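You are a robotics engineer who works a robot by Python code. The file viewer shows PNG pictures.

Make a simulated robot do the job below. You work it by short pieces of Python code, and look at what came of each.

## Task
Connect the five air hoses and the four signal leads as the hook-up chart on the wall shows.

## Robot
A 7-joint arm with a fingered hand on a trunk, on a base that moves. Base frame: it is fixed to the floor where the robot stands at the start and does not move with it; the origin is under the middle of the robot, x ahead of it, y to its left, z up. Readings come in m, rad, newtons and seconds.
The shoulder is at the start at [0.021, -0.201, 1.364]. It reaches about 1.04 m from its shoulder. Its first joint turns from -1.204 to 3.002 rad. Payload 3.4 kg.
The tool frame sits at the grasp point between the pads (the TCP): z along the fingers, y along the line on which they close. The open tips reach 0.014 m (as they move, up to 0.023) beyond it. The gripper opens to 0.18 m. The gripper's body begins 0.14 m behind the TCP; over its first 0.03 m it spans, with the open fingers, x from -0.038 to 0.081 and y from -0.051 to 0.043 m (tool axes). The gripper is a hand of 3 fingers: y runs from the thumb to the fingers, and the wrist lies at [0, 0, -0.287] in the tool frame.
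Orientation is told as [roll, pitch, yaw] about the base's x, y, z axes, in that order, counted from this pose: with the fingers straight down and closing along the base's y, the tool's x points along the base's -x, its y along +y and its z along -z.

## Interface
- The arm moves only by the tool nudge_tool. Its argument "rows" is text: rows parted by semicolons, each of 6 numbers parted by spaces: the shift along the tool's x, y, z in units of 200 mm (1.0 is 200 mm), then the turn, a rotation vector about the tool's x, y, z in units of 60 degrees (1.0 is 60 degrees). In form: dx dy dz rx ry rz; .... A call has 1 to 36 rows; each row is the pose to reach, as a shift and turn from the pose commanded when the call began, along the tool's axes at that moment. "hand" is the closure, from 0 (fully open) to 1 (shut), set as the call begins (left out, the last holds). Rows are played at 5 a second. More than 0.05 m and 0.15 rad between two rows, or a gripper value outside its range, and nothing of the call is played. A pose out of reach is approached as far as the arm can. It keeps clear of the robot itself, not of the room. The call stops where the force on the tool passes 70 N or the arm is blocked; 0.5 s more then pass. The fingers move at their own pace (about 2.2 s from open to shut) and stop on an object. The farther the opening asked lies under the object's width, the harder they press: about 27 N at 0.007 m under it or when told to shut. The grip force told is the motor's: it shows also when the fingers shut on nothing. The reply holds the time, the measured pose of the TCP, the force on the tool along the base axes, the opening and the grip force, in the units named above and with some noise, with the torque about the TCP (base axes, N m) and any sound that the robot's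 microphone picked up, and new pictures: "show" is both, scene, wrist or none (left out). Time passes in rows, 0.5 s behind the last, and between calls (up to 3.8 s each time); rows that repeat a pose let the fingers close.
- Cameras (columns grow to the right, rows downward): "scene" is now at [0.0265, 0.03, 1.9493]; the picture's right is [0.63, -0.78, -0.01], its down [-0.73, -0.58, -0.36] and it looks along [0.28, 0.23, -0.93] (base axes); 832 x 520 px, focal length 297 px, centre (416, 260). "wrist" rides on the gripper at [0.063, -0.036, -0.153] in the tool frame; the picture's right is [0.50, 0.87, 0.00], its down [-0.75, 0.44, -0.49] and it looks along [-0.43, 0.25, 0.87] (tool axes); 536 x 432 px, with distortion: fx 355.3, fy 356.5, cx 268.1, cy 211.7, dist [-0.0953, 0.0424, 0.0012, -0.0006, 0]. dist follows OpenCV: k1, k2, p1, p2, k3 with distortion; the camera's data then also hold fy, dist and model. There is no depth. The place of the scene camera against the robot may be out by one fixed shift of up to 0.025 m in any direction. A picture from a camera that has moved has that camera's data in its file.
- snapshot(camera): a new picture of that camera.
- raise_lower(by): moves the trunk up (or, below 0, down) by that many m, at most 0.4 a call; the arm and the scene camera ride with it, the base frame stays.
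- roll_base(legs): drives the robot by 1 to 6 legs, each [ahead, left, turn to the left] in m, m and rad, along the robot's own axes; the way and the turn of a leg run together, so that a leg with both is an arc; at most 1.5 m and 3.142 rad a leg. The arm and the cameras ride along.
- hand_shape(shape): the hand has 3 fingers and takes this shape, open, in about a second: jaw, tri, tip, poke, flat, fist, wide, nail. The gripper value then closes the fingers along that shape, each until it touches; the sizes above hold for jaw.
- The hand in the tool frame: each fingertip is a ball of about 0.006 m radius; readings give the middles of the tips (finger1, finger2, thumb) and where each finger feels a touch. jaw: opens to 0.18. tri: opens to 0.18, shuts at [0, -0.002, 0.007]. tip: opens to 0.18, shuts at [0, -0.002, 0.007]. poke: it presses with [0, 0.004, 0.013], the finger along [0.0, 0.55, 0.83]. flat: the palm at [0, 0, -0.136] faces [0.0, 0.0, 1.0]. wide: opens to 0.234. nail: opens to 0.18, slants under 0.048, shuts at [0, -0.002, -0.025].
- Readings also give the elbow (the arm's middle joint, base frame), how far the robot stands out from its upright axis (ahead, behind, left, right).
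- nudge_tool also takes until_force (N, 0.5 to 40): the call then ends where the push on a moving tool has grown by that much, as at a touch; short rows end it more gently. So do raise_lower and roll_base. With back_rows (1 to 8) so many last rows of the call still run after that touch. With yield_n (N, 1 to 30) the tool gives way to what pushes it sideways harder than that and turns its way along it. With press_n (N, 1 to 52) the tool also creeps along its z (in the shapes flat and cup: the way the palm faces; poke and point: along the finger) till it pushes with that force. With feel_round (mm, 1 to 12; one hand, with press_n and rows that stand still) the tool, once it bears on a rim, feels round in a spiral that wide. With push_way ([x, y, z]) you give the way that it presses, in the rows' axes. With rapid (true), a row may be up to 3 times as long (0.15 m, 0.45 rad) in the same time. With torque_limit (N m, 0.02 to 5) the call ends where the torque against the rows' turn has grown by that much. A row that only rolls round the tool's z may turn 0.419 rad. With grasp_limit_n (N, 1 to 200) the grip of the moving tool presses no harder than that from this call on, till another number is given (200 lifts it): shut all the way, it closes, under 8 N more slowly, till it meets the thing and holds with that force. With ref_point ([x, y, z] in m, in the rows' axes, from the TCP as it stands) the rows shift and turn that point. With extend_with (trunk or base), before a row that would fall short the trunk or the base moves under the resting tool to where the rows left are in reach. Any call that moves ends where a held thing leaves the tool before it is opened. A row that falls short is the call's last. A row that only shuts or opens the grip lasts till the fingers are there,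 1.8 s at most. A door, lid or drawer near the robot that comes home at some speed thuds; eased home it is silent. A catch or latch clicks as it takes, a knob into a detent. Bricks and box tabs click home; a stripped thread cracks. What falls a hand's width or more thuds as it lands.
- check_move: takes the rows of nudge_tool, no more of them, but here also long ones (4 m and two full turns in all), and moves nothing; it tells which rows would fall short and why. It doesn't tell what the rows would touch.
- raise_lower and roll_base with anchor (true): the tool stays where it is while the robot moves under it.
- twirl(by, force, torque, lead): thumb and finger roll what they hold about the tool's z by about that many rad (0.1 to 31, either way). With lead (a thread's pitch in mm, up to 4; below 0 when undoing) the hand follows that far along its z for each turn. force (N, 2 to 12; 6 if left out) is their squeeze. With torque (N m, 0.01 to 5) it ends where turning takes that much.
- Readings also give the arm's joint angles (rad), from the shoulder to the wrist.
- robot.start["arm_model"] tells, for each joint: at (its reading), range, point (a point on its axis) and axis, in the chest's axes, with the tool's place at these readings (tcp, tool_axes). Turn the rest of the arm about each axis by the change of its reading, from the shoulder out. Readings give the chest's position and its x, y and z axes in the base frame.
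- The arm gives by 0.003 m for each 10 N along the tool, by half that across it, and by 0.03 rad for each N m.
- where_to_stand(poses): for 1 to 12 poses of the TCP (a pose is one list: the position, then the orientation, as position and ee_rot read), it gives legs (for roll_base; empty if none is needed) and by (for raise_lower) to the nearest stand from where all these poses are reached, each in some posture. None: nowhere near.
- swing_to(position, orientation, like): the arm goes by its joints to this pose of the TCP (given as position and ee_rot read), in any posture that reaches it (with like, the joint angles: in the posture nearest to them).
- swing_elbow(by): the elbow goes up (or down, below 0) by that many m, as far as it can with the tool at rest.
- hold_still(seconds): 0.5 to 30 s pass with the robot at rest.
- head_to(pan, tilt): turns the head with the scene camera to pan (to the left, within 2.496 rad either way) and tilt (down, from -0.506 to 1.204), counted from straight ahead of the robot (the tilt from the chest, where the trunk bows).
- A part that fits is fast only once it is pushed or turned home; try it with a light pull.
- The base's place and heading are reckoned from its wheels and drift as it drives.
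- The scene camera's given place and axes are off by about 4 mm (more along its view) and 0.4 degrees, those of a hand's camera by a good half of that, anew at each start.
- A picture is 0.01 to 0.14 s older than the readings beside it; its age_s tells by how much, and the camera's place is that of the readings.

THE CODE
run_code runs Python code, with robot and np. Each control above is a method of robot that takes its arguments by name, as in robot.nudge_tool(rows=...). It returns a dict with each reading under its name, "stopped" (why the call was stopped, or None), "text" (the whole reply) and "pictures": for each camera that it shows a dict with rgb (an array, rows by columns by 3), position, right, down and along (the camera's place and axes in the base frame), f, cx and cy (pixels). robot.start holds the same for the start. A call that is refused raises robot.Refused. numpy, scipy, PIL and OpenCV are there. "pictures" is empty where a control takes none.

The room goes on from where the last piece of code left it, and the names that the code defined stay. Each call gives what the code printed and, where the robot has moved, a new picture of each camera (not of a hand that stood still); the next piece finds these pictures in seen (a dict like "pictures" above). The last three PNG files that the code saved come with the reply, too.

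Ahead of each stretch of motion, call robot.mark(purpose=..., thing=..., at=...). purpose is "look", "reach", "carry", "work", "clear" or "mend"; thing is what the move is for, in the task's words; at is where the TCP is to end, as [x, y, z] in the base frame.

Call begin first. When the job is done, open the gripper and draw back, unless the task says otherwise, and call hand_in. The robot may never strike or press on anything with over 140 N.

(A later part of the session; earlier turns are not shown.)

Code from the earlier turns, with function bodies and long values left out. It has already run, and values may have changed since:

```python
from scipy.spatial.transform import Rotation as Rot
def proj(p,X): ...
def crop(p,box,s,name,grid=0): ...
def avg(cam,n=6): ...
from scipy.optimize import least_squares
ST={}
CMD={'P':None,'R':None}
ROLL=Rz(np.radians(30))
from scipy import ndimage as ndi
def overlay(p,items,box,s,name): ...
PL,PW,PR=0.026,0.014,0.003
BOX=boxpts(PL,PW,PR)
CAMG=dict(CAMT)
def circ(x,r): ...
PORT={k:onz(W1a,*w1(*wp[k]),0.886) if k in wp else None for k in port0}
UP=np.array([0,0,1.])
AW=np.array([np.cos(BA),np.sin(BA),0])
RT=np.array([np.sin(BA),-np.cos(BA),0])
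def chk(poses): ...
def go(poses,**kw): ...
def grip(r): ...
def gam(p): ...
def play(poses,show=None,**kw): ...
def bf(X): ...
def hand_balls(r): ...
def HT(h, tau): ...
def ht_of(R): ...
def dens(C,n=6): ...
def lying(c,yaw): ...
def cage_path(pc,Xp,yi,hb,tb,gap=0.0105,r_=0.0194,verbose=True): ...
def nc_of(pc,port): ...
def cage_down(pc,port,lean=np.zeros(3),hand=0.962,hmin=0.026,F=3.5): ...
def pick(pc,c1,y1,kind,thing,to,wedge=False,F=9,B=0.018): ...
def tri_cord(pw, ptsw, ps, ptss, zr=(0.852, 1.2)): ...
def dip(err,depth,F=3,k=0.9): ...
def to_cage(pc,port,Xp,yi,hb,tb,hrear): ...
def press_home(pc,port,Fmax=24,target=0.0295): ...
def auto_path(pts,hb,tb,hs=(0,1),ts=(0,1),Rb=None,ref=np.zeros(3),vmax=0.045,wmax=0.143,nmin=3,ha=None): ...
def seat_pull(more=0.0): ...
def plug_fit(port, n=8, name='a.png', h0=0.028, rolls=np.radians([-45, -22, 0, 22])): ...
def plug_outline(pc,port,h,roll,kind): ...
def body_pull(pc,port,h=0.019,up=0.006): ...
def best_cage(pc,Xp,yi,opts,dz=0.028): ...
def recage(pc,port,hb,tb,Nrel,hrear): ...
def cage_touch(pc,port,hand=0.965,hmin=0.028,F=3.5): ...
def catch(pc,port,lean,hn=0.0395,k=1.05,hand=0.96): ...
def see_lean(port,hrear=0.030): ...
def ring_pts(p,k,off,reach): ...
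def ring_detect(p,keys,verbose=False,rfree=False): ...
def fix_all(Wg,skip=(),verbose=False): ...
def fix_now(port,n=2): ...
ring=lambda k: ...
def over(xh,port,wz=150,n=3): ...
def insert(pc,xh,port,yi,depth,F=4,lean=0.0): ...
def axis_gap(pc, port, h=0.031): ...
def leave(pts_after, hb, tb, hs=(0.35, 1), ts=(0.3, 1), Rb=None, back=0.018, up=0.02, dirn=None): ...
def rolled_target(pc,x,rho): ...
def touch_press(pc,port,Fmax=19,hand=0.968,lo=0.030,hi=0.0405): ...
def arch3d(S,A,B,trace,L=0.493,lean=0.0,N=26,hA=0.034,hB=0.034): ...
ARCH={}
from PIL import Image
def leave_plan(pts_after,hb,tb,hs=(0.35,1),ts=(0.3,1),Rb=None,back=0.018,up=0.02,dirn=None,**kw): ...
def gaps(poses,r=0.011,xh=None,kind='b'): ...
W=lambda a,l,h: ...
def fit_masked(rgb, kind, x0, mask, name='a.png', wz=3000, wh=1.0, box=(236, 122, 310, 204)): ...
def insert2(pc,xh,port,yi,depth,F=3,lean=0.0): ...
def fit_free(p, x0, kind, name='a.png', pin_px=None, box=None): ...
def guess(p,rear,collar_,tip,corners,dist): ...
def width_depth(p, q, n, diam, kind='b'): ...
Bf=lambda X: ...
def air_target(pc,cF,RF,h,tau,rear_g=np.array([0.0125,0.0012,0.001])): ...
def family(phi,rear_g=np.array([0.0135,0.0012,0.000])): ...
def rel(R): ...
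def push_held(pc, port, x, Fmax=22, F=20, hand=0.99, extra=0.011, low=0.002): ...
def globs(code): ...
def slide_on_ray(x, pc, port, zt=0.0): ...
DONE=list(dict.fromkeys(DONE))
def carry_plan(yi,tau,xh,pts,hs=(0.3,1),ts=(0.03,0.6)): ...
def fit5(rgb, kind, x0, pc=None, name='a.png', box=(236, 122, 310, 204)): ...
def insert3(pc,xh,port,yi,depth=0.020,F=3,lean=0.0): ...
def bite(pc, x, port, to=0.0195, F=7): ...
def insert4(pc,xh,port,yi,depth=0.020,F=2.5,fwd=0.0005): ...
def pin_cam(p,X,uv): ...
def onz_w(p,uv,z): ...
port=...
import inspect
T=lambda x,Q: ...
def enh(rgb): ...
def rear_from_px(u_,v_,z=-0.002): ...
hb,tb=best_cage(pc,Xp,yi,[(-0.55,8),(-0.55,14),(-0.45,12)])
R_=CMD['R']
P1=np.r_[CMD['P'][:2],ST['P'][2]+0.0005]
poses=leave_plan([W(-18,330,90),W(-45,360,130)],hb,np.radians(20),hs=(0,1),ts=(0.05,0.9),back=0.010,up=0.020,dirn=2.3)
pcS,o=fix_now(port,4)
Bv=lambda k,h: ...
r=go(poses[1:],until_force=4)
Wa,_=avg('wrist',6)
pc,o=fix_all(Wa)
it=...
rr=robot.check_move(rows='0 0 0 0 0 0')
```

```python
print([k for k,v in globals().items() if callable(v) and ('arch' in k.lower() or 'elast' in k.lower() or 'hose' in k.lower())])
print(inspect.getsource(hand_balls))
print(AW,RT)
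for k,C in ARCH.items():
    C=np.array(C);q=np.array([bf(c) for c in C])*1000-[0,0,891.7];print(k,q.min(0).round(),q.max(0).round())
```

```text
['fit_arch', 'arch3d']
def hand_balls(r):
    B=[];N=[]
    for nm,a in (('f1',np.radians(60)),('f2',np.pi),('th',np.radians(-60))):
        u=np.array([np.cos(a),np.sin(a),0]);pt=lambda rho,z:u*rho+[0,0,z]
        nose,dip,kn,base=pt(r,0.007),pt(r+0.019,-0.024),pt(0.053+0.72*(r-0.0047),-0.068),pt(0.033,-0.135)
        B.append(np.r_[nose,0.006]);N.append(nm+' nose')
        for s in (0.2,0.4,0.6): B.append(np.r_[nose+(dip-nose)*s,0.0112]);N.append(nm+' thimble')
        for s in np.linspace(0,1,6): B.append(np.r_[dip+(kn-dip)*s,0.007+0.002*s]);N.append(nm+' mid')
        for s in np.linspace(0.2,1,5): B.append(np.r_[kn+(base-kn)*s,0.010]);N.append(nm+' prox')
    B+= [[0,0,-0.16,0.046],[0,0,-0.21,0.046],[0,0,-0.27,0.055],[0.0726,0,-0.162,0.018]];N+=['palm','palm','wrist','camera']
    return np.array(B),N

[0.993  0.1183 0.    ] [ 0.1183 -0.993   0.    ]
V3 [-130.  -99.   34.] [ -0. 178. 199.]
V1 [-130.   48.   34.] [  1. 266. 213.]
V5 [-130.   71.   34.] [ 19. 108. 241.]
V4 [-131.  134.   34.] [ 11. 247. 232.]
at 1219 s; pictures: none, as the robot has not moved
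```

```python
C4=np.array(ARCH['V4']);a4,b4=C4[0],C4[-1]
d4=(b4-a4)/np.linalg.norm(b4-a4);a2,b2=PORT['V2']+0.034*UP,PORT['OPEN']+0.034*UP;d2=(b2-a2)/np.linalg.norm(b2-a2)
s=(C4-a4)@d4/np.linalg.norm(b4-a4)
ARCH['V2']=a2+np.outer(s,b2-a2)+np.outer(C4[:,2]-a4[2],UP)
def see(P,R):
    G=R@ROLL.T;p=dict(CAMG)
    p['position']=P+G@CAMG['position']
    for k in ('right','down','along'): p[k]=G@CAMG[k]
    return {k:proj(p,X+0.02*UP)[0].round().astype(int).tolist() for k,X in PORT.items()},p
for fin,hf,tf in ((W(-290,10,190),0.12,50),(W(-280,30,200),0.12,55),(W(-270,0,170),0.12,60),(W(-290,20,210),-0.1,55)):
    try:
        ps=auto_path([CMD['P'].copy(),W(-140,385,165),W(-255,325,200),W(-305,170,205),fin],hf,np.radians(tf),hs=(0.2,1),ts=(0.3,1))
        print(fin,len(ps),chk(ps));print(see(*ps[-1])[0])
    except Exception as ex: print(ex)
```

```text
[0.5543 0.1433 1.0817] 17 would fall short: row 14, 15, 16, 17 (row 14: joint 4 at its end (1 is at the shoulder); short by 0.029 m and 0.07 rad; the last pose is in reach with the trunk moved by -0.3 m; with extend_with the robot looks for a place from which the rows are in reach)
{'V1': [40, 120], 'V2': [78, 120], 'V3': [116, 119], 'V4': [155, 118], 'V5': [195, 118], 'S1': [310, 118], 'S2': [350, 118], 'S3': [390, 119], 'S4': [429, 120], 'OPEN': [47, 35], 'SHUT': [84, 34], 'HELD': [121, 33], 'SUCK': [199, 31], 'BLOW': [238, 31], 'LOW': [277, 31], 'FLIP': [356, 32], 'FULL': [394, 33], 'JAM': [431, 34]}
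[0.5619 0.1643 1.0917] 17 would fall short: row 14, 15, 16, 17 (row 14: joint 4 at its end (1 is at the shoulder); short by 0.027 m and 0.07 rad; the last pose is in reach with the trunk moved by -0.3 m; with extend_with the robot looks for a place from which the rows are in reach)
{'V1': [63, 151], 'V2': [100, 150], 'V3': [137, 150], 'V4': [176, 149], 'V5': [215, 149], 'S1': [327, 150], 'S2': [366, 150], 'S3': [404, 150], 'S4': [441, 151], 'OPEN': [71, 70], 'SHUT': [106, 69], 'HELD': [142, 68], 'SUCK': [218, 67], 'BLOW': [255, 67], 'LOW': [292, 67], 'FLIP': [368, 68], 'FULL': [404, 69], 'JAM': [439, 70]}
[0.5753 0.1357 1.0617] 18 would fall short: row 14, 15, 16, 17, 18 (row 14: joint 4 at its end (1 is at the shoulder); short by 0.022 m and 0.052 rad; the last pose is in reach with the trunk moved by 0.05 m; with extend_with the robot looks for a place from which the rows are in reach)
{'V1': [22, 159], 'V2': [61, 159], 'V3': [101, 158], 'V4': [141, 158], 'V5': [182, 158], 'S1': [303, 158], 'S2': [345, 158], 'S3': [386, 158], 'S4': [426, 159], 'OPEN': [41, 80], 'SHUT': [77, 79], 'HELD': [114, 78], 'SUCK': [192, 76], 'BLOW': [230, 76], 'LOW': [268, 76], 'FLIP': [348, 77], 'FULL': [386, 78], 'JAM': [423, 78]}
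[0.5531 0.1532 1.1017] 17 would fall short: row 15, 16, 17 (row 15: joint 4 at its end (1 is at the shoulder); short by 0.026 m and 0.052 rad; the last pose is in reach with the trunk moved by -0.3 m; with extend_with the robot looks for a place from which the rows are in reach)
{'V1': [23, 191], 'V2': [62, 184], 'V3': [100, 176], 'V4': [139, 169], 'V5': [177, 161], 'S1': [285, 141], 'S2': [321, 135], 'S3': [356, 129], 'S4': [390, 123], 'OPEN': [14, 109], 'SHUT': [51, 102], 'HELD': [88, 95], 'SUCK': [163, 81], 'BLOW': [200, 75], 'LOW': [236, 69], 'FLIP': [307, 58], 'FULL': [341, 53], 'JAM': [374, 48]}
at 1219 s; pictures: scene, wrist
```

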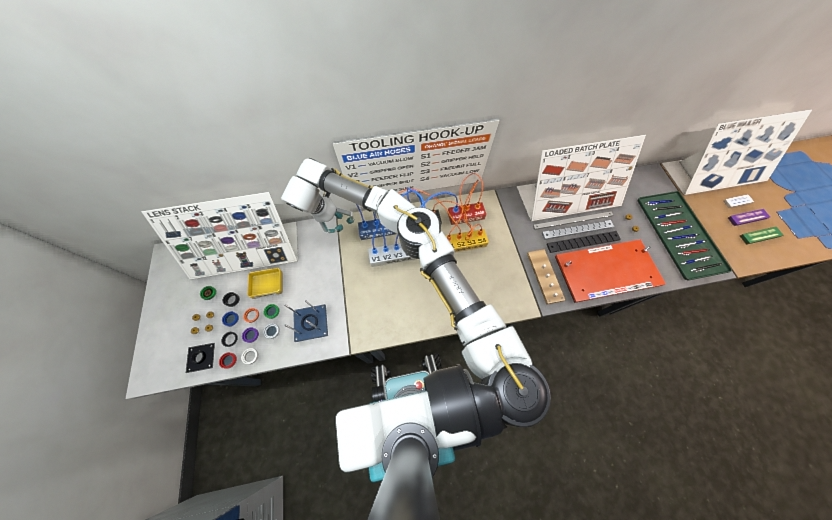

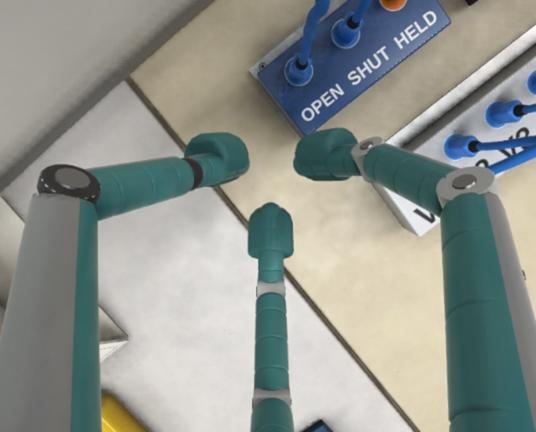

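```python
def balls_open():
    B=[]
    for a in (np.radians(60),np.pi,np.radians(-60)):
        u=np.array([np.cos(a),np.sin(a),0]);pt=lambda rho,z:u*rho+[0,0,z]
        nose,kn,base=pt(0.096,0.007),pt(0.085,-0.08),pt(0.033,-0.135)
        for s in np.linspace(0,1,10): B.append(np.r_[nose+(kn-nose)*s,0.012])
        for s in np.linspace(0.2,1,5): B.append(np.r_[kn+(base-kn)*s,0.011])
    return np.array(B)
BO=balls_open();print(hand_balls(0.02)[0][[0,15,30]])
# true directions of the fingers in the G frame
BO2=[]
for a in (np.radians(60),np.pi,np.radians(-60)):
    pass
def vis(P,R):
    G=R@ROLL.T;px,p=see(P,R);c=p['position'];Xb=P+BO[:,:3]@G.T;out=[]
    for k,X in PORT.items():
        d=X+0.015*UP-c;L=np.linalg.norm(d);d/=L
        if d@p['along']<0.5 or not(12<px[k][0]<524 and 22<px[k][1]<420): out.append(k);continue
        w=Xb-c;t=w@d;gap=np.linalg.norm(w-np.outer(t,d),axis=1)-BO[:,3]-0.015*t/L
        if gap.min()<0: out.append(k+'*')
    d=PORT['S3']-c
    return out,round(float(np.linalg.norm(d)),3),round(float(np.degrees(np.arccos(-d[2]/np.linalg.norm(d)))))
SH=np.array([0.0962,0.3128,1.364])+np.array([0.021*0.992+0.201*0.1264,0.021*0.1264-0.201*0.992,0])
res=[]
for aw in (-240,-260,-280,-300):
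  for lf in (0,60,120,180,240,300):
    for hh in (130,170,210):
      for hf in (-0.9,-0.7,-0.5,-0.3,-0.1,0.12):
        for tf in (40,50,60,70):
            R=HT(hf,np.radians(tf));P=W(aw,lf,hh);wr=P-0.287*R[:,2]
            if np.linalg.norm(wr-SH)<0.30: continue
            o_,L,ang=vis(P,R)
            if 'S3' in o_ or 'S3*' in o_: continue
            res.append((len(o_),L,ang,aw,lf,hh,hf,tf,o_,round(float(np.linalg.norm(wr-SH)),3)))
res.sort(key=lambda t:(t[0],t[1]))
for t in res[:25]: print(t)
```

```text
[[ 0.01    0.0173  0.007   0.006 ]
 [-0.02    0.      0.007   0.006 ]
 [ 0.01   -0.0173  0.007   0.006 ]]
(0, 0.466, 51, -240, 120, 170, -0.3, 70, [], 0.357)
(0, 0.491, 45, -240, 120, 210, -0.3, 60, [], 0.324)
(0, 0.492, 48, -240, 120, 210, -0.3, 70, [], 0.336)
(0, 0.501, 49, -260, 120, 210, -0.3, 70, [], 0.323)
(0, 0.511, 50, -280, 120, 210, -0.3, 70, [], 0.311)
(0, 0.516, 56, -240, 180, 170, -0.5, 70, [], 0.44)
(0, 0.522, 51, -300, 120, 210, -0.3, 70, [], 0.301)
(0, 0.524, 56, -260, 180, 170, -0.5, 70, [], 0.429)
(0, 0.53, 51, -240, 180, 210, -0.3, 70, [], 0.374)
(0, 0.533, 57, -280, 180, 170, -0.5, 70, [], 0.419)
(0, 0.539, 52, -240, 180, 210, -0.5, 70, [], 0.423)
(0, 0.539, 52, -260, 180, 210, -0.3, 70, [], 0.363)
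(0, 0.543, 50, -260, 180, 210, -0.5, 60, [], 0.396)
(0, 0.547, 53, -260, 180, 210, -0.5, 70, [], 0.411)
(0, 0.548, 53, -280, 180, 210, -0.3, 70, [], 0.353)
(0, 0.55, 63, -240, 240, 130, -0.7, 70, [], 0.549)
(0, 0.551, 51, -280, 180, 210, -0.5, 60, [], 0.385)
(0, 0.556, 54, -280, 180, 210, -0.5, 70, [], 0.401)
(0, 0.557, 54, -300, 180, 210, -0.3, 70, [], 0.343)
(0, 0.565, 54, -300, 180, 210, -0.5, 70, [], 0.391)
(0, 0.569, 59, -240, 240, 170, -0.7, 70, [], 0.532)
(0, 0.576, 60, -260, 240, 170, -0.7, 70, [], 0.522)
(0, 0.584, 60, -280, 240, 170, -0.7, 70, [], 0.512)
(0, 0.59, 56, -260, 240, 210, -0.5, 70, [], 0.458)
(0, 0.591, 56, -240, 240, 210, -0.7, 70, [], 0.518)
at 1219 s; pictures: none, as the robot has not moved
```

```python
fin=W(-275,150,200)
ps=auto_path([CMD['P'].copy(),W(-140,385,165),W(-250,325,195),fin],-0.35,np.radians(65),hs=(0.2,1),ts=(0.15,1))
print(len(ps),chk(ps),vis(*ps[-1]));gaps(ps,r=0.0194)
print([ (round(float((P-0.287*R[:,2])[1]),3),round(float((P-0.287*R[:,2])[2]),3)) for P,R in ps])
def gap_open(P,R):
    X=P+BO[:,:3]@(R@ROLL.T).T
    return int(1000*min((np.linalg.norm(X[:,None]-dens(np.array(C))[None],axis=2).min(1)-BO[:,3]).min() for C in ARCH.values())),round(float(X[:,1].max()),3),round(float(X[:,2].min()),3)
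print([gap_open(*q) for q in ps])
```

```text
13 every row is in reach ([], 0.521, 51)
(-58,365,135) h-0.55 t19 | V3 f1 thimble 173 | V1 f1 mid 87 | V5 f1 mid 213 | V4 f1 mid 98 | V2 f1 mid 56 | 111 th mid / wall
(-79,374,143) h-0.55 t20 | V3 f1 thimble 178 | V1 f1 thimble 91 | V5 f1 mid 228 | V4 f1 mid 117 | V2 f1 mid 72 | 132 th mid / wall
(-107,382,153) h-0.55 t22 | V3 f1 thimble 187 | V1 f1 thimble 99 | V5 f1 mid 248 | V4 f1 mid 143 | V2 f1 mid 93 | 140 f1 thimble / V1 collar
(-140,384,165) h-0.53 t25 | V3 f1 thimble 195 | V1 f1 thimble 110 | V5 f1 thimble 267 | V4 f1 thimble 167 | V2 f1 mid 116 | 151 f1 thimble / V1 collar
(-177,377,176) h-0.52 t29 | V3 f1 thimble 201 | V1 f1 thimble 122 | V5 f1 thimble 268 | V4 f1 thimble 187 | V2 f1 thimble 127 | 163 f1 thimble / V1 collar
(-214,358,186) h-0.49 t34 | V3 f1 thimble 204 | V1 f1 thimble 137 | V5 f1 thimble 263 | V4 f1 thimble 200 | V2 f1 thimble 133 | 177 f1 nose / V1 collar
(-245,330,193) h-0.47 t39 | V3 f1 thimble 204 | V1 th nose 150 | V5 f1 thimble 252 | V4 f1 thimble 196 | V2 f1 thimble 139 | 189 th nose / V1 collar
(-265,296,198) h-0.44 t45 | V3 f1 thimble 199 | V1 th thimble 152 | V5 f1 thimble 236 | V4 f1 thimble 185 | V2 th thimble 138 | 196 th nose / V1 collar
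(-274,260,200) h-0.42 t50 | V3 f1 nose 190 | V1 th thimble 152 | V5 f1 thimble 216 | V4 f1 thimble 172 | V2 th thimble 133 | 200 f2 thimble / V1 collar
(-277,224,201) h-0.40 t55 | V3 th nose 177 | V1 th thimble 152 | V5 f1 thimble 195 | V4 th thimble 158 | V2 th thimble 130 | 201 f2 thimble / V2 collar
(-277,192,200) h-0.38 t59 | V3 th nose 167 | V1 th thimble 155 | V5 f1 thimble 178 | V4 th thimble 143 | V2 th thimble 131 | 200 f2 thimble / V3 collar
(-276,166,200) h-0.36 t62 | V3 th thimble 160 | V1 th thimble 159 | V5 f1 nose 165 | V4 th thimble 134 | V2 th thimble 136 | 197 f2 thimble / V3 collar
(-275,150,200) h-0.35 t64 | V3 th thimble 157 | V1 th thimble 163 | V5 th nose 157 | V4 th thimble 130 | V2 th thimble 141 | 195 f2 thimble / V4 collar
[(0.575, 1.297), (0.581, 1.305), (0.591, 1.311), (0.596, 1.316), (0.592, 1.317), (0.576, 1.314), (0.55, 1.306), (0.519, 1.292), (0.484, 1.275), (0.449, 1.256), (0.417, 1.238), (0.391, 1.223), (0.373, 1.213)]
[(33, 0.58, 0.988), (29, 0.586, 0.996), (40, 0.593, 1.003), (59, 0.595, 1.009), (78, 0.587, 1.014), (103, 0.568, 1.018), (129, 0.541, 1.019), (127, 0.509, 1.017), (112, 0.475, 1.014), (100, 0.442, 1.01), (94, 0.412, 1.006), (94, 0.388, 1.003), (96, 0.372, 1.002)]
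at 1219 s; pictures: scene, wrist
```

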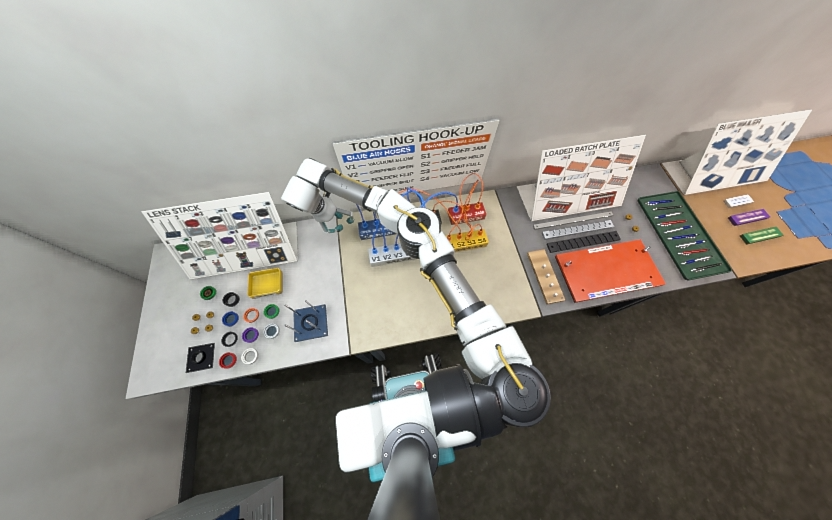

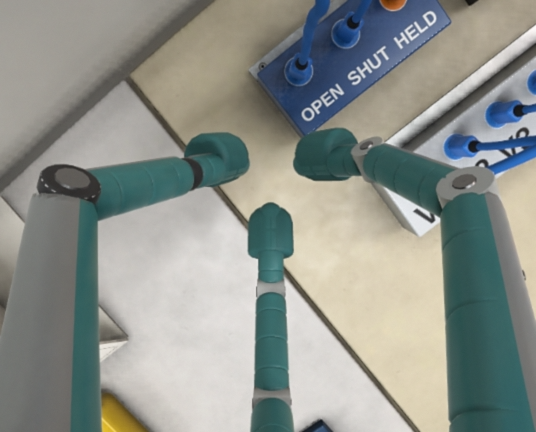

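```python
robot.mark(purpose='clear',thing='hand clear of the hoses and leads',at=ps[-1][0].tolist())
r=play(ps,hand=0.0);print(r['text'])
Wf,_=avg('wrist',10);Sf,_=avg('scene',10)
Image.fromarray(Wf['rgb']).resize((1608,1296),Image.BICUBIC).save('a.png')
crop(Sf,(330,150,520,290),7,'b.png',10)
```

```text
time: 1222.1
position: [0.5506, 0.2851, 1.0924]
ee_rot: [-0.815, 0.903, 1.856]
force: [0.8, 0.7, -0.5]
torque: [-0.01, -0.02, -0.04]
width: 0.1798
gripper_force: 0.0
shape: jaw
fingertips: [[0.0839, 0.0492, 0.0067], [-0.0841, 0.048, 0.0076], [0.0, -0.0957, 0.0075]]
joint angles: [1.977, -0.122, -2.231, 2.213, -2.051, 1.845, 1.777]
elbow: [0.4848, 0.2347, 1.4921]
joints allow a turn about the tool's z of: [1.222, -4.887]
trunk travel left (down, up): [-0.465, 0.077]
robot x, y, heading: [0.0962, 0.3128, 0.127]
stands out: [0.522, 0.286, 0.258, 0.269]
chest position: [0.0996, 0.3116, 1.3593]
chest axes: [[0.992, 0.1264, -0.0056], [-0.1264, 0.992, 0.0014], [0.0058, -0.0007, 1.0]]
head pan, tilt: [-0.199, 1.15]
at 1222 s; pictures: scene, wrist, a.png, b.png
```

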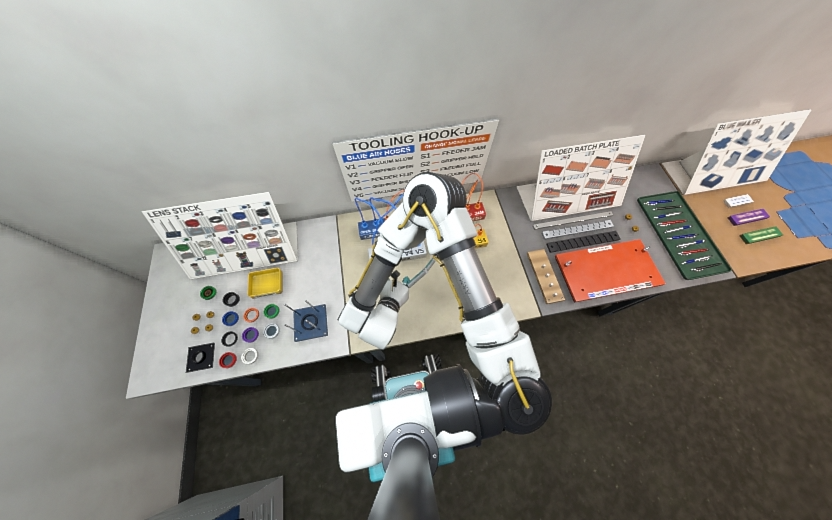

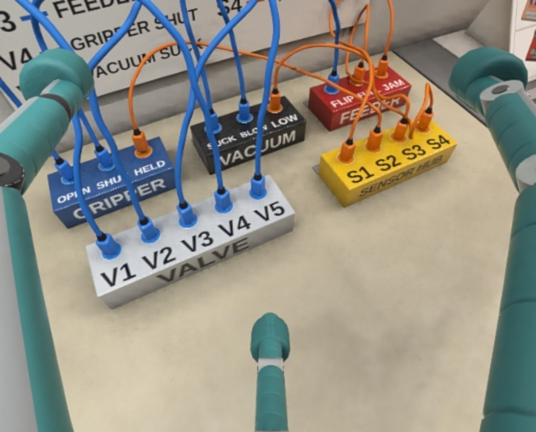

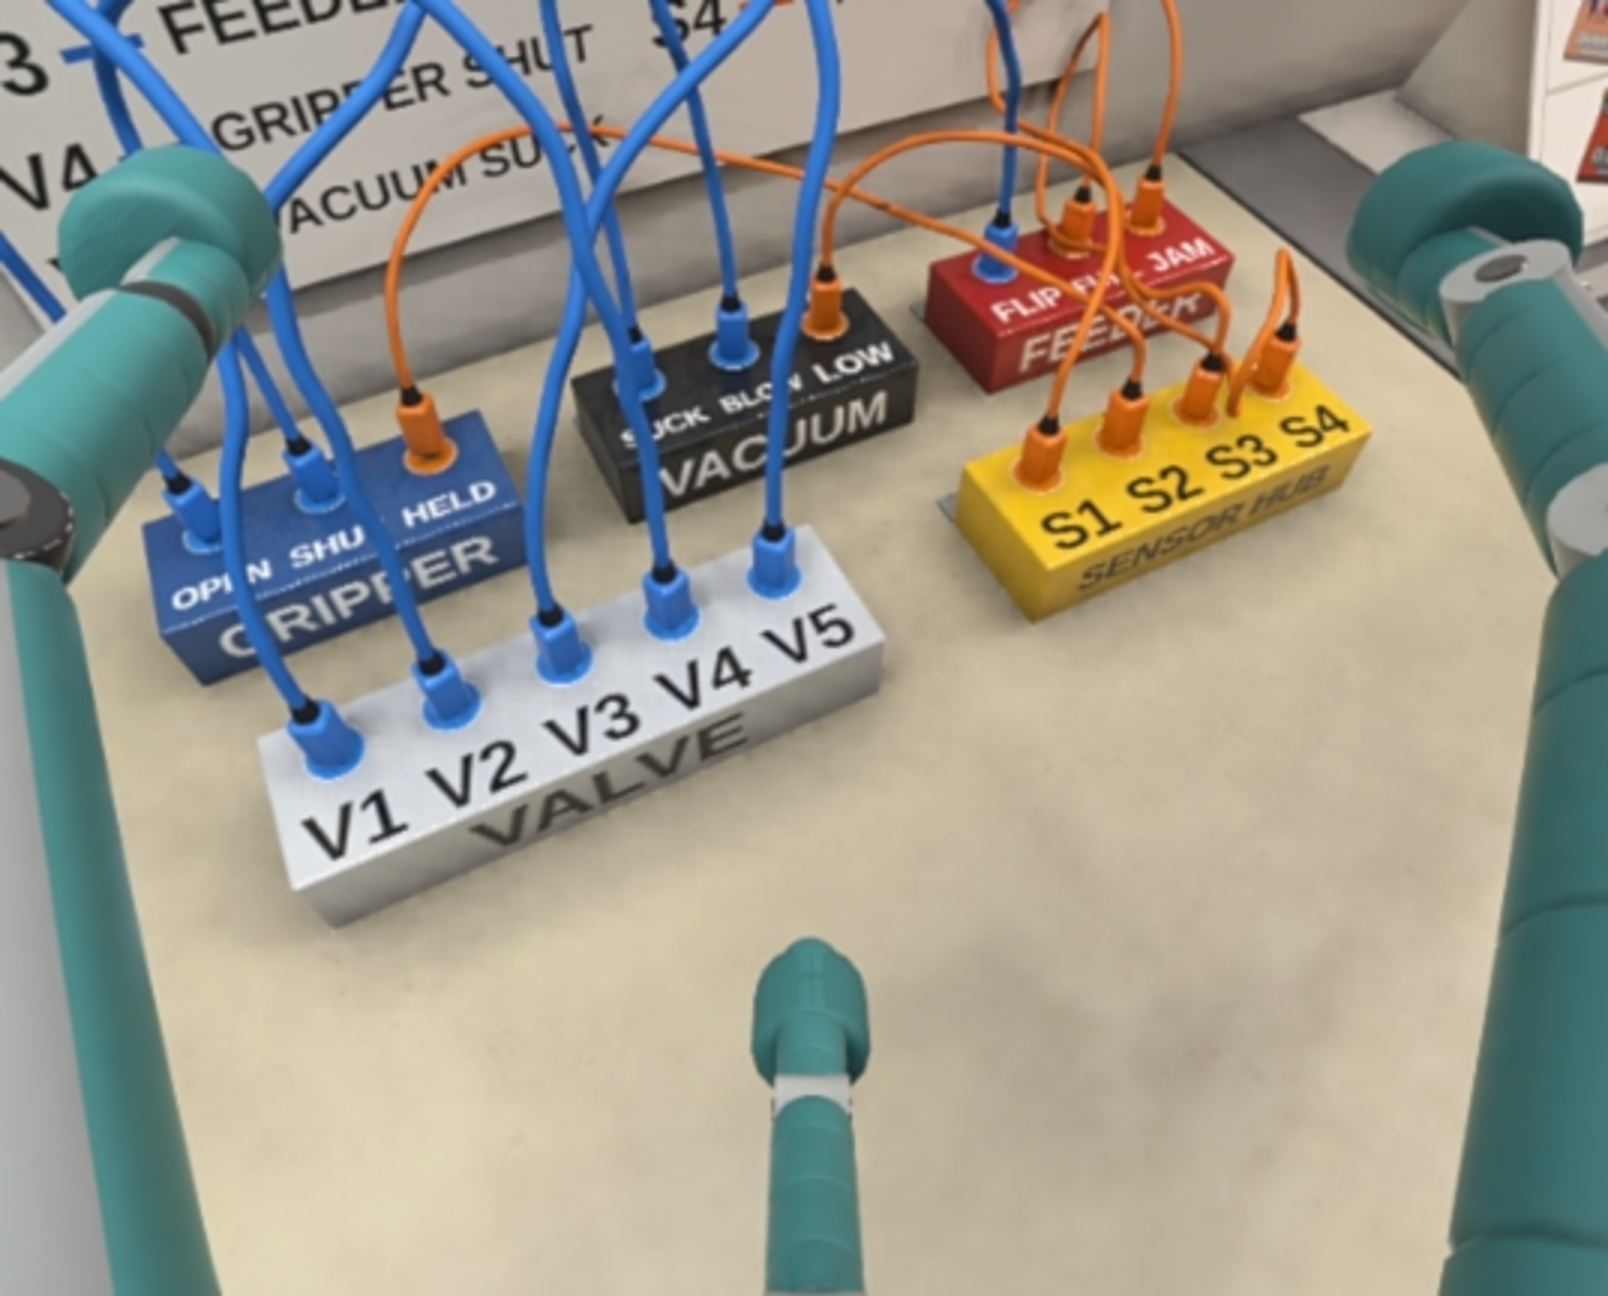

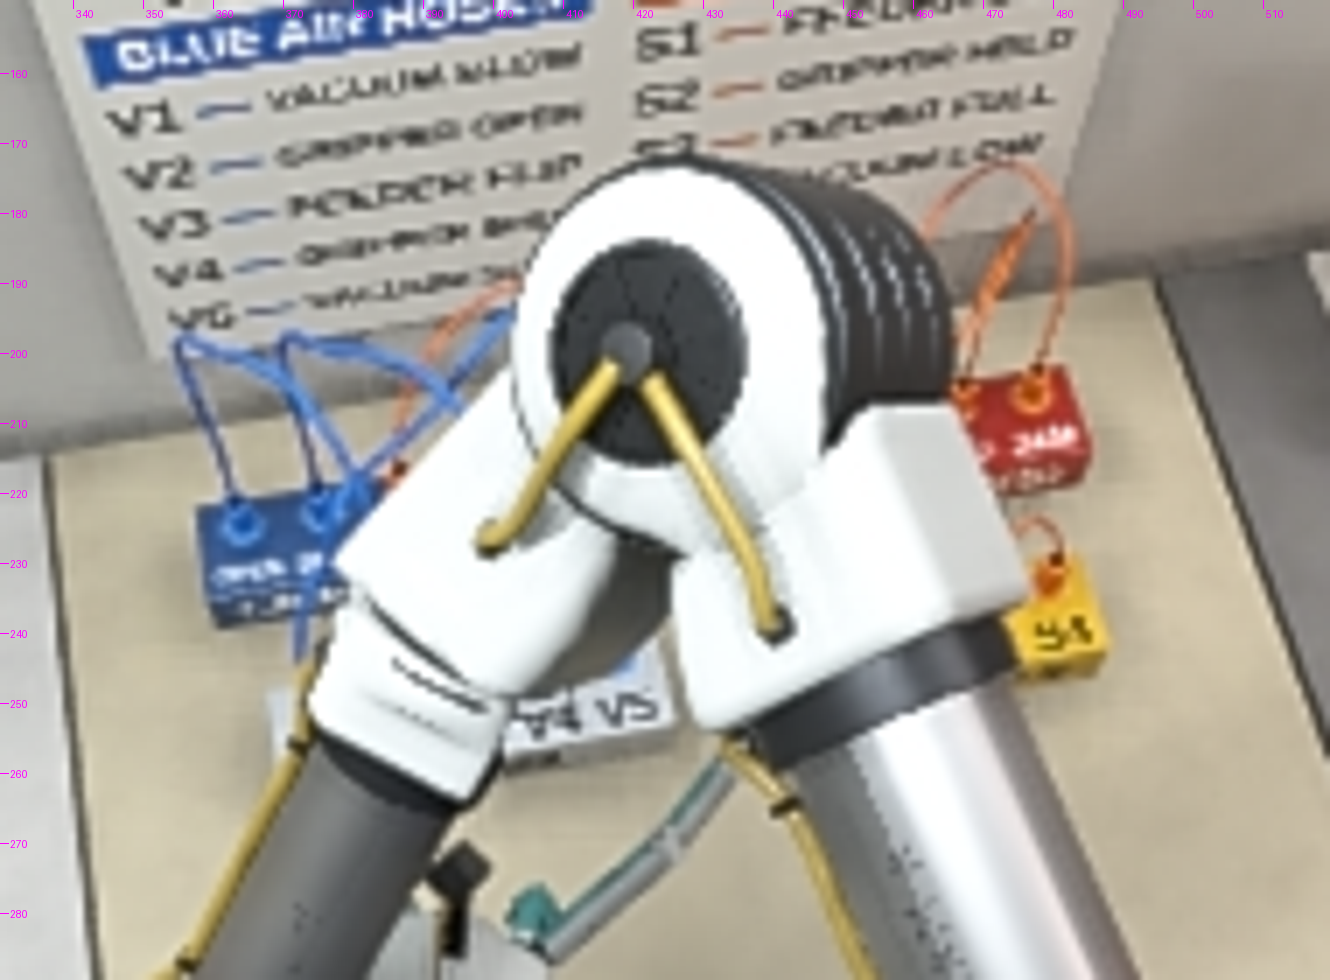

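```python
Wf,_=avg('wrist',16)
pf=dict(Wf)
a=ndi.gaussian_filter(Wf['rgb'].astype(float),(0.5,0.5,0))
# black collars
cen={}
for k,X in PORT.items():
    g=proj(pf,X+0.030*UP)[0];Y,X_=np.mgrid[:a.shape[0],:a.shape[1]]
    v=a.max(2).copy();m=np.hypot(X_-g[0],Y-g[1])<7
    vv=np.where(m,ndi.gaussian_filter(v,1.0),999);i,j=np.unravel_index(np.argmin(vv),vv.shape)
    w=np.clip(v[i,j]+45-v,0,None)*(np.hypot(X_-j,Y-i)<4.2)
    cen[k]=np.array([(w*X_).sum(),(w*Y).sum()])/w.sum()
ks=[k for k in PORT if k not in ('SUCK','BLOW','LOW')]
def camx(z):
    p=dict(Wf);Rr=Rot.from_rotvec(z[3:]).as_matrix();p['position']=Wf['position']+z[:3]
    for q in ('right','down','along'): p[q]=Rr@Wf[q]
    return p
s=least_squares(lambda z:np.r_[np.concatenate([proj(camx(z),PORT[k]+0.0295*UP)[0]-cen[k] for k in ks]),z[:3]/0.01,z[3:]/0.03],np.zeros(6),loss='soft_l1',f_scale=0.4,x_scale=[1e-3]*6);pf=camx(s.x);print(s.x)
for k in PORT:
    g=proj(pf,PORT[k]+0.0295*UP)[0];d=(proj(pf,PORT[k]+0.0305*UP)[0]-g);e=cen[k]-g
    print(k,'height off %.1f mm'%(e@d/(d@d)),'side %.1f px'%(np.cross(d/np.linalg.norm(d),e)))
it=[]
for k in PORT:
    it+=[('hull',proj(pf,Bv(k,0)+np.c_[circ(0,0.0118)[:,1:],np.zeros(48)]),(0,255,0)),('pts',cen[k][None],(255,0,255))]
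crop(gam(Wf),(300,35,460,185),8,'a.png',10)
overlay(gam(Wf),it,(300,35,460,185),8,'b.png')
overlay(gam(Wf),it,(40,80,310,275),5,'c.png')
```

```text
[ 0.0043  0.0023  0.0028  0.0006  0.0139 -0.0069]
V1 height off 0.4 mm side 0.2 px
V2 height off -0.8 mm side 0.2 px
V3 height off -0.1 mm side -0.0 px
V4 height off -0.8 mm side -0.2 px
V5 height off -1.2 mm side 0.2 px
S1 height off -0.4 mm side 0.1 px
S2 height off 1.2 mm side -0.8 px
S3 height off 0.0 mm side -0.0 px
S4 height off 1.2 mm side -0.4 px
OPEN height off 1.0 mm side 0.2 px
SHUT height off -0.7 mm side 0.1 px
HELD height off 5.1 mm side 1.0 px
SUCK height off -0.5 mm side 1.5 px
BLOW height off -0.6 mm side 0.1 px
LOW height off -0.7 mm side 0.6 px
FLIP height off -0.4 mm side 0.1 px
FULL height off 0.3 mm side 0.8 px
JAM height off -0.2 mm side -0.3 px
at 1222 s; pictures: a.png, b.png, c.png
```

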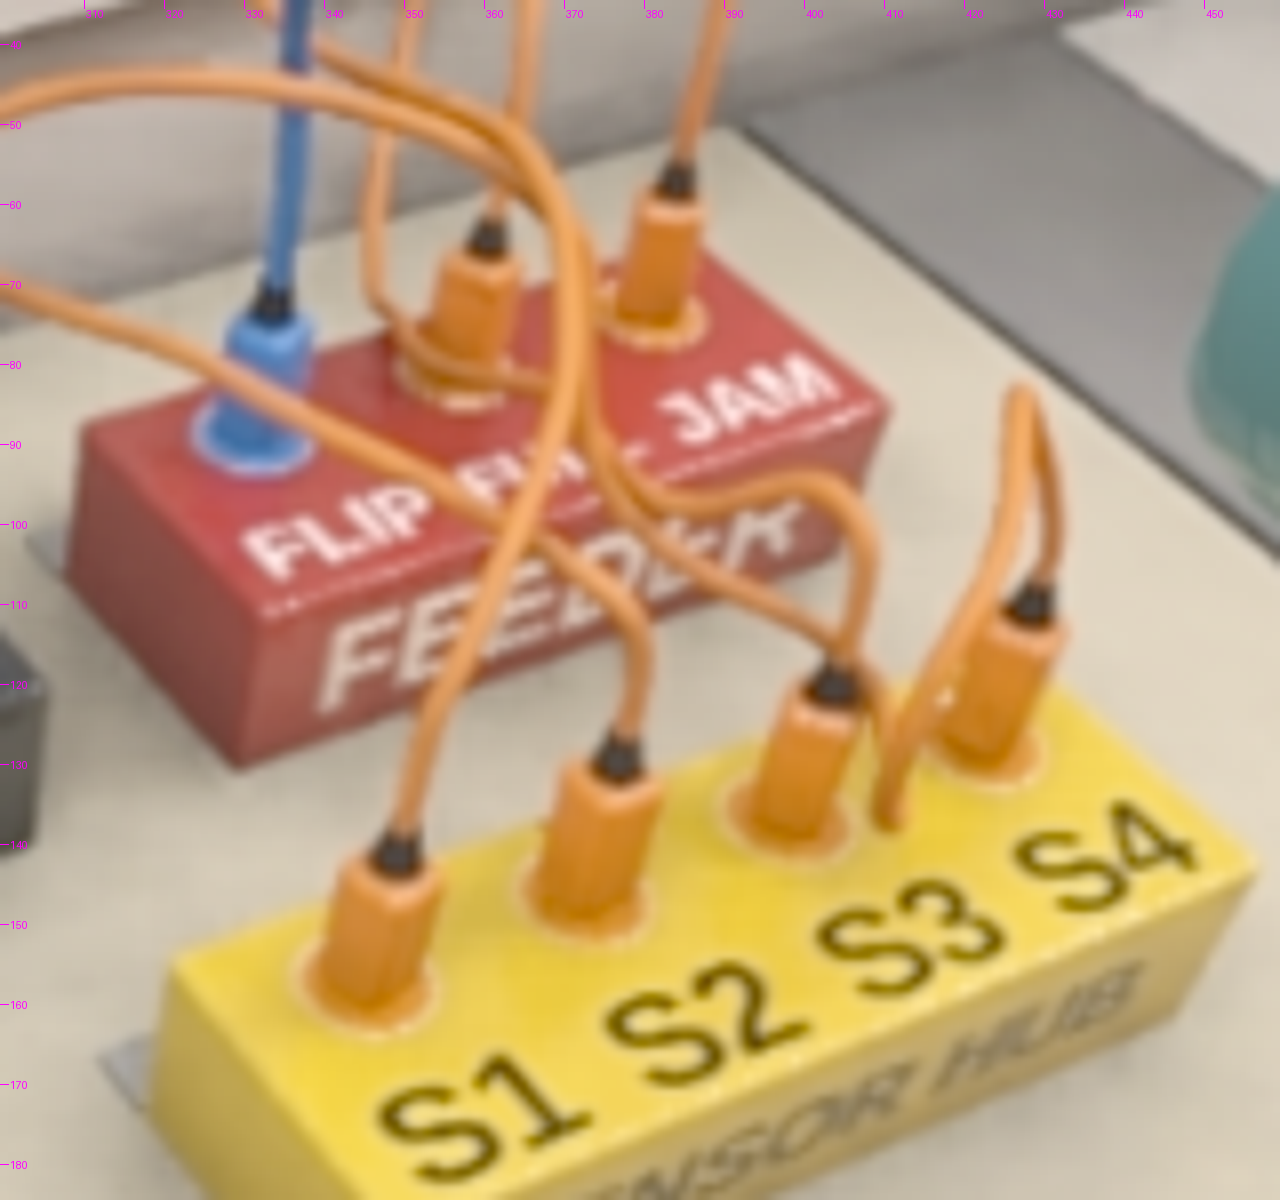

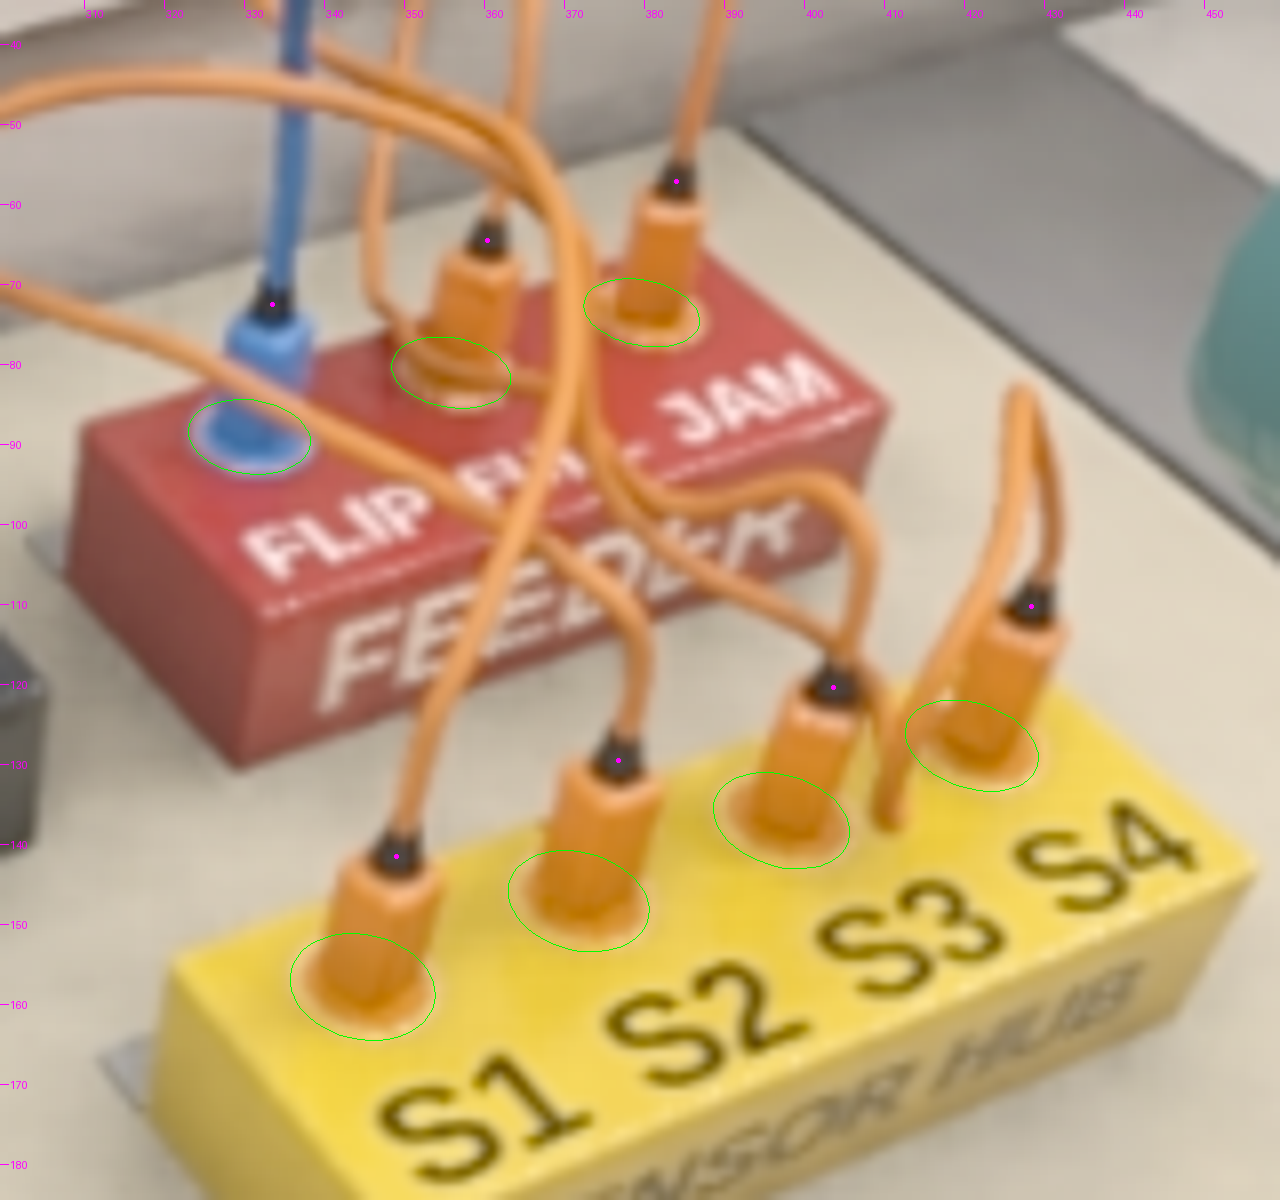

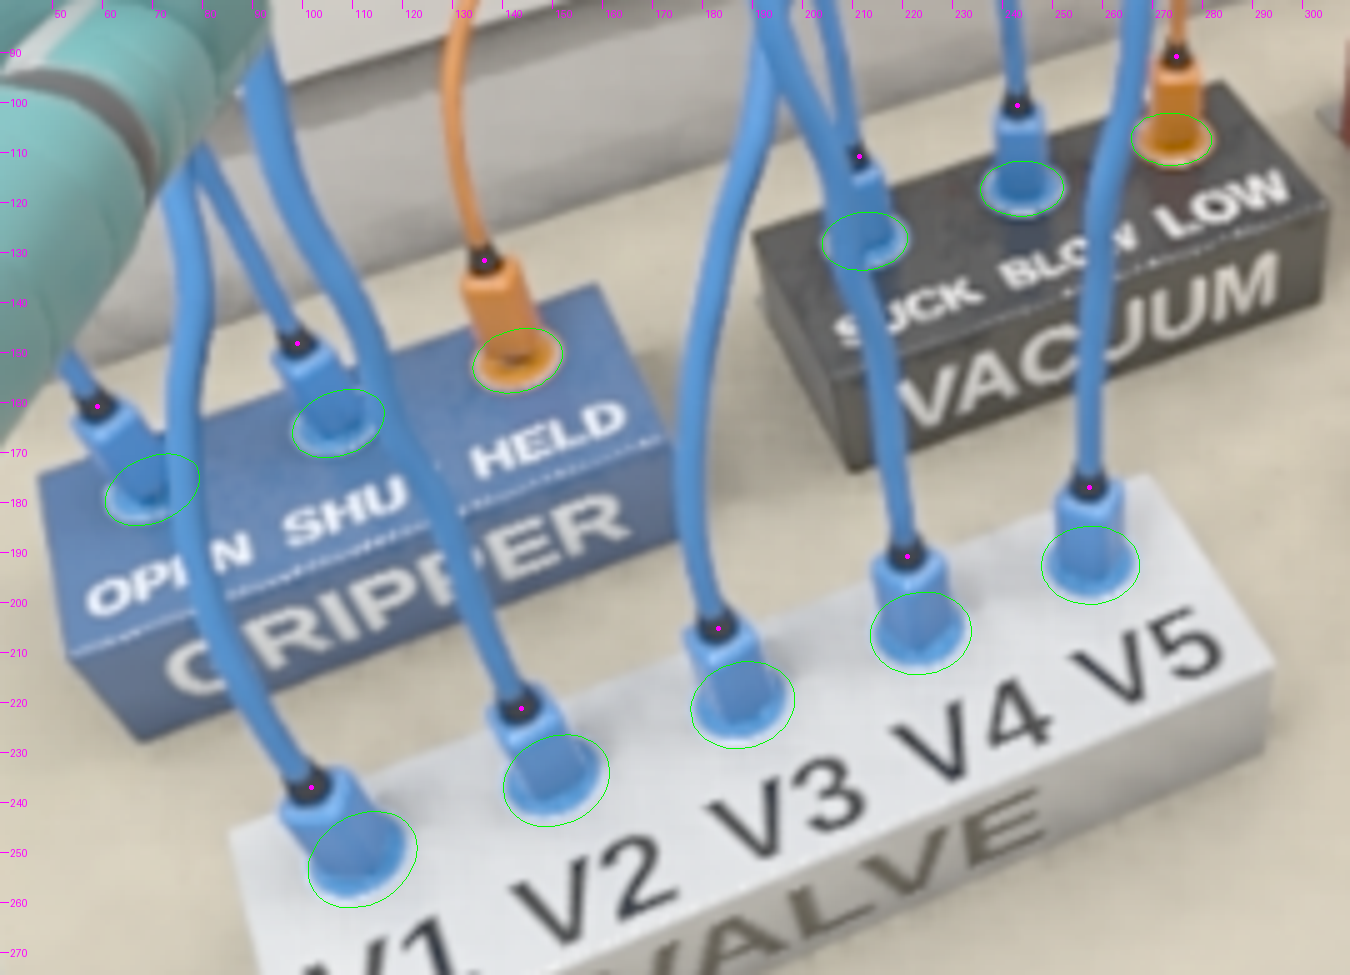

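```python
def boxhull(k,h0,yaw=0):
    Q=BOX+[PL/2,0,0];c,s_=np.cos(yaw),np.sin(yaw)
    return PORT[k]+np.c_[c*Q[:,1]-s_*Q[:,2],s_*Q[:,1]+c*Q[:,2],h0+PL-Q[:,0]]
im1=crop(gam(Wf),(120,118,165,165),14,'a.png',5);im2=crop(gam(Wf),(252,76,297,123),14,'a.png',5)
im=Image.new('RGB',(im1.width*2,im1.height));im.paste(im1,(0,0));im.paste(im2,(im1.width,0));im.save('a.png')
overlay(gam(Wf),[('hull',proj(pf,boxhull('HELD',0.005,0.3)),(0,255,0)),('hull',proj(pf,boxhull('HELD',0.0,0.3)),(255,0,0)),('pts',proj(pf,PORT['HELD']),(255,0,0))],(120,118,165,165),16,'b.png')
overlay(gam(pcS),[('hull',proj(pcS,Bv('HELD',0.026)+np.c_[circ(0,0.00482)[:,1:],np.zeros(48)]),(0,255,255)),('hull',proj(pcS,Bv('HELD',0.031)+np.c_[circ(0,0.00482)[:,1:],np.zeros(48)]),(255,0,255)),('hull',proj(pcS,Bv('HELD',0)+np.c_[circ(0,0.0118)[:,1:],np.zeros(48)]),(0,255,0))],(370,15,460,90),10,'c.png')
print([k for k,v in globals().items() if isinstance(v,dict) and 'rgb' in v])
```

```text
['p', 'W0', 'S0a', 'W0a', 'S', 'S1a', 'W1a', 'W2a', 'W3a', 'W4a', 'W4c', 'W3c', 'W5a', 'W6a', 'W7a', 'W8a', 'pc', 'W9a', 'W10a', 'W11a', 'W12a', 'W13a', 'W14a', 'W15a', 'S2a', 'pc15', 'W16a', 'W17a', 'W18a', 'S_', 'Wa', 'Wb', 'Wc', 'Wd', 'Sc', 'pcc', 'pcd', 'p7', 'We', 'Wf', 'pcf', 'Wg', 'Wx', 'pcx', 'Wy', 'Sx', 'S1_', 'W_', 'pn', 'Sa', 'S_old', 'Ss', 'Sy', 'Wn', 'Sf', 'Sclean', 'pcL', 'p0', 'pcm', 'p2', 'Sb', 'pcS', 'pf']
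at 1222 s; pictures: a.png, b.png, c.png
```

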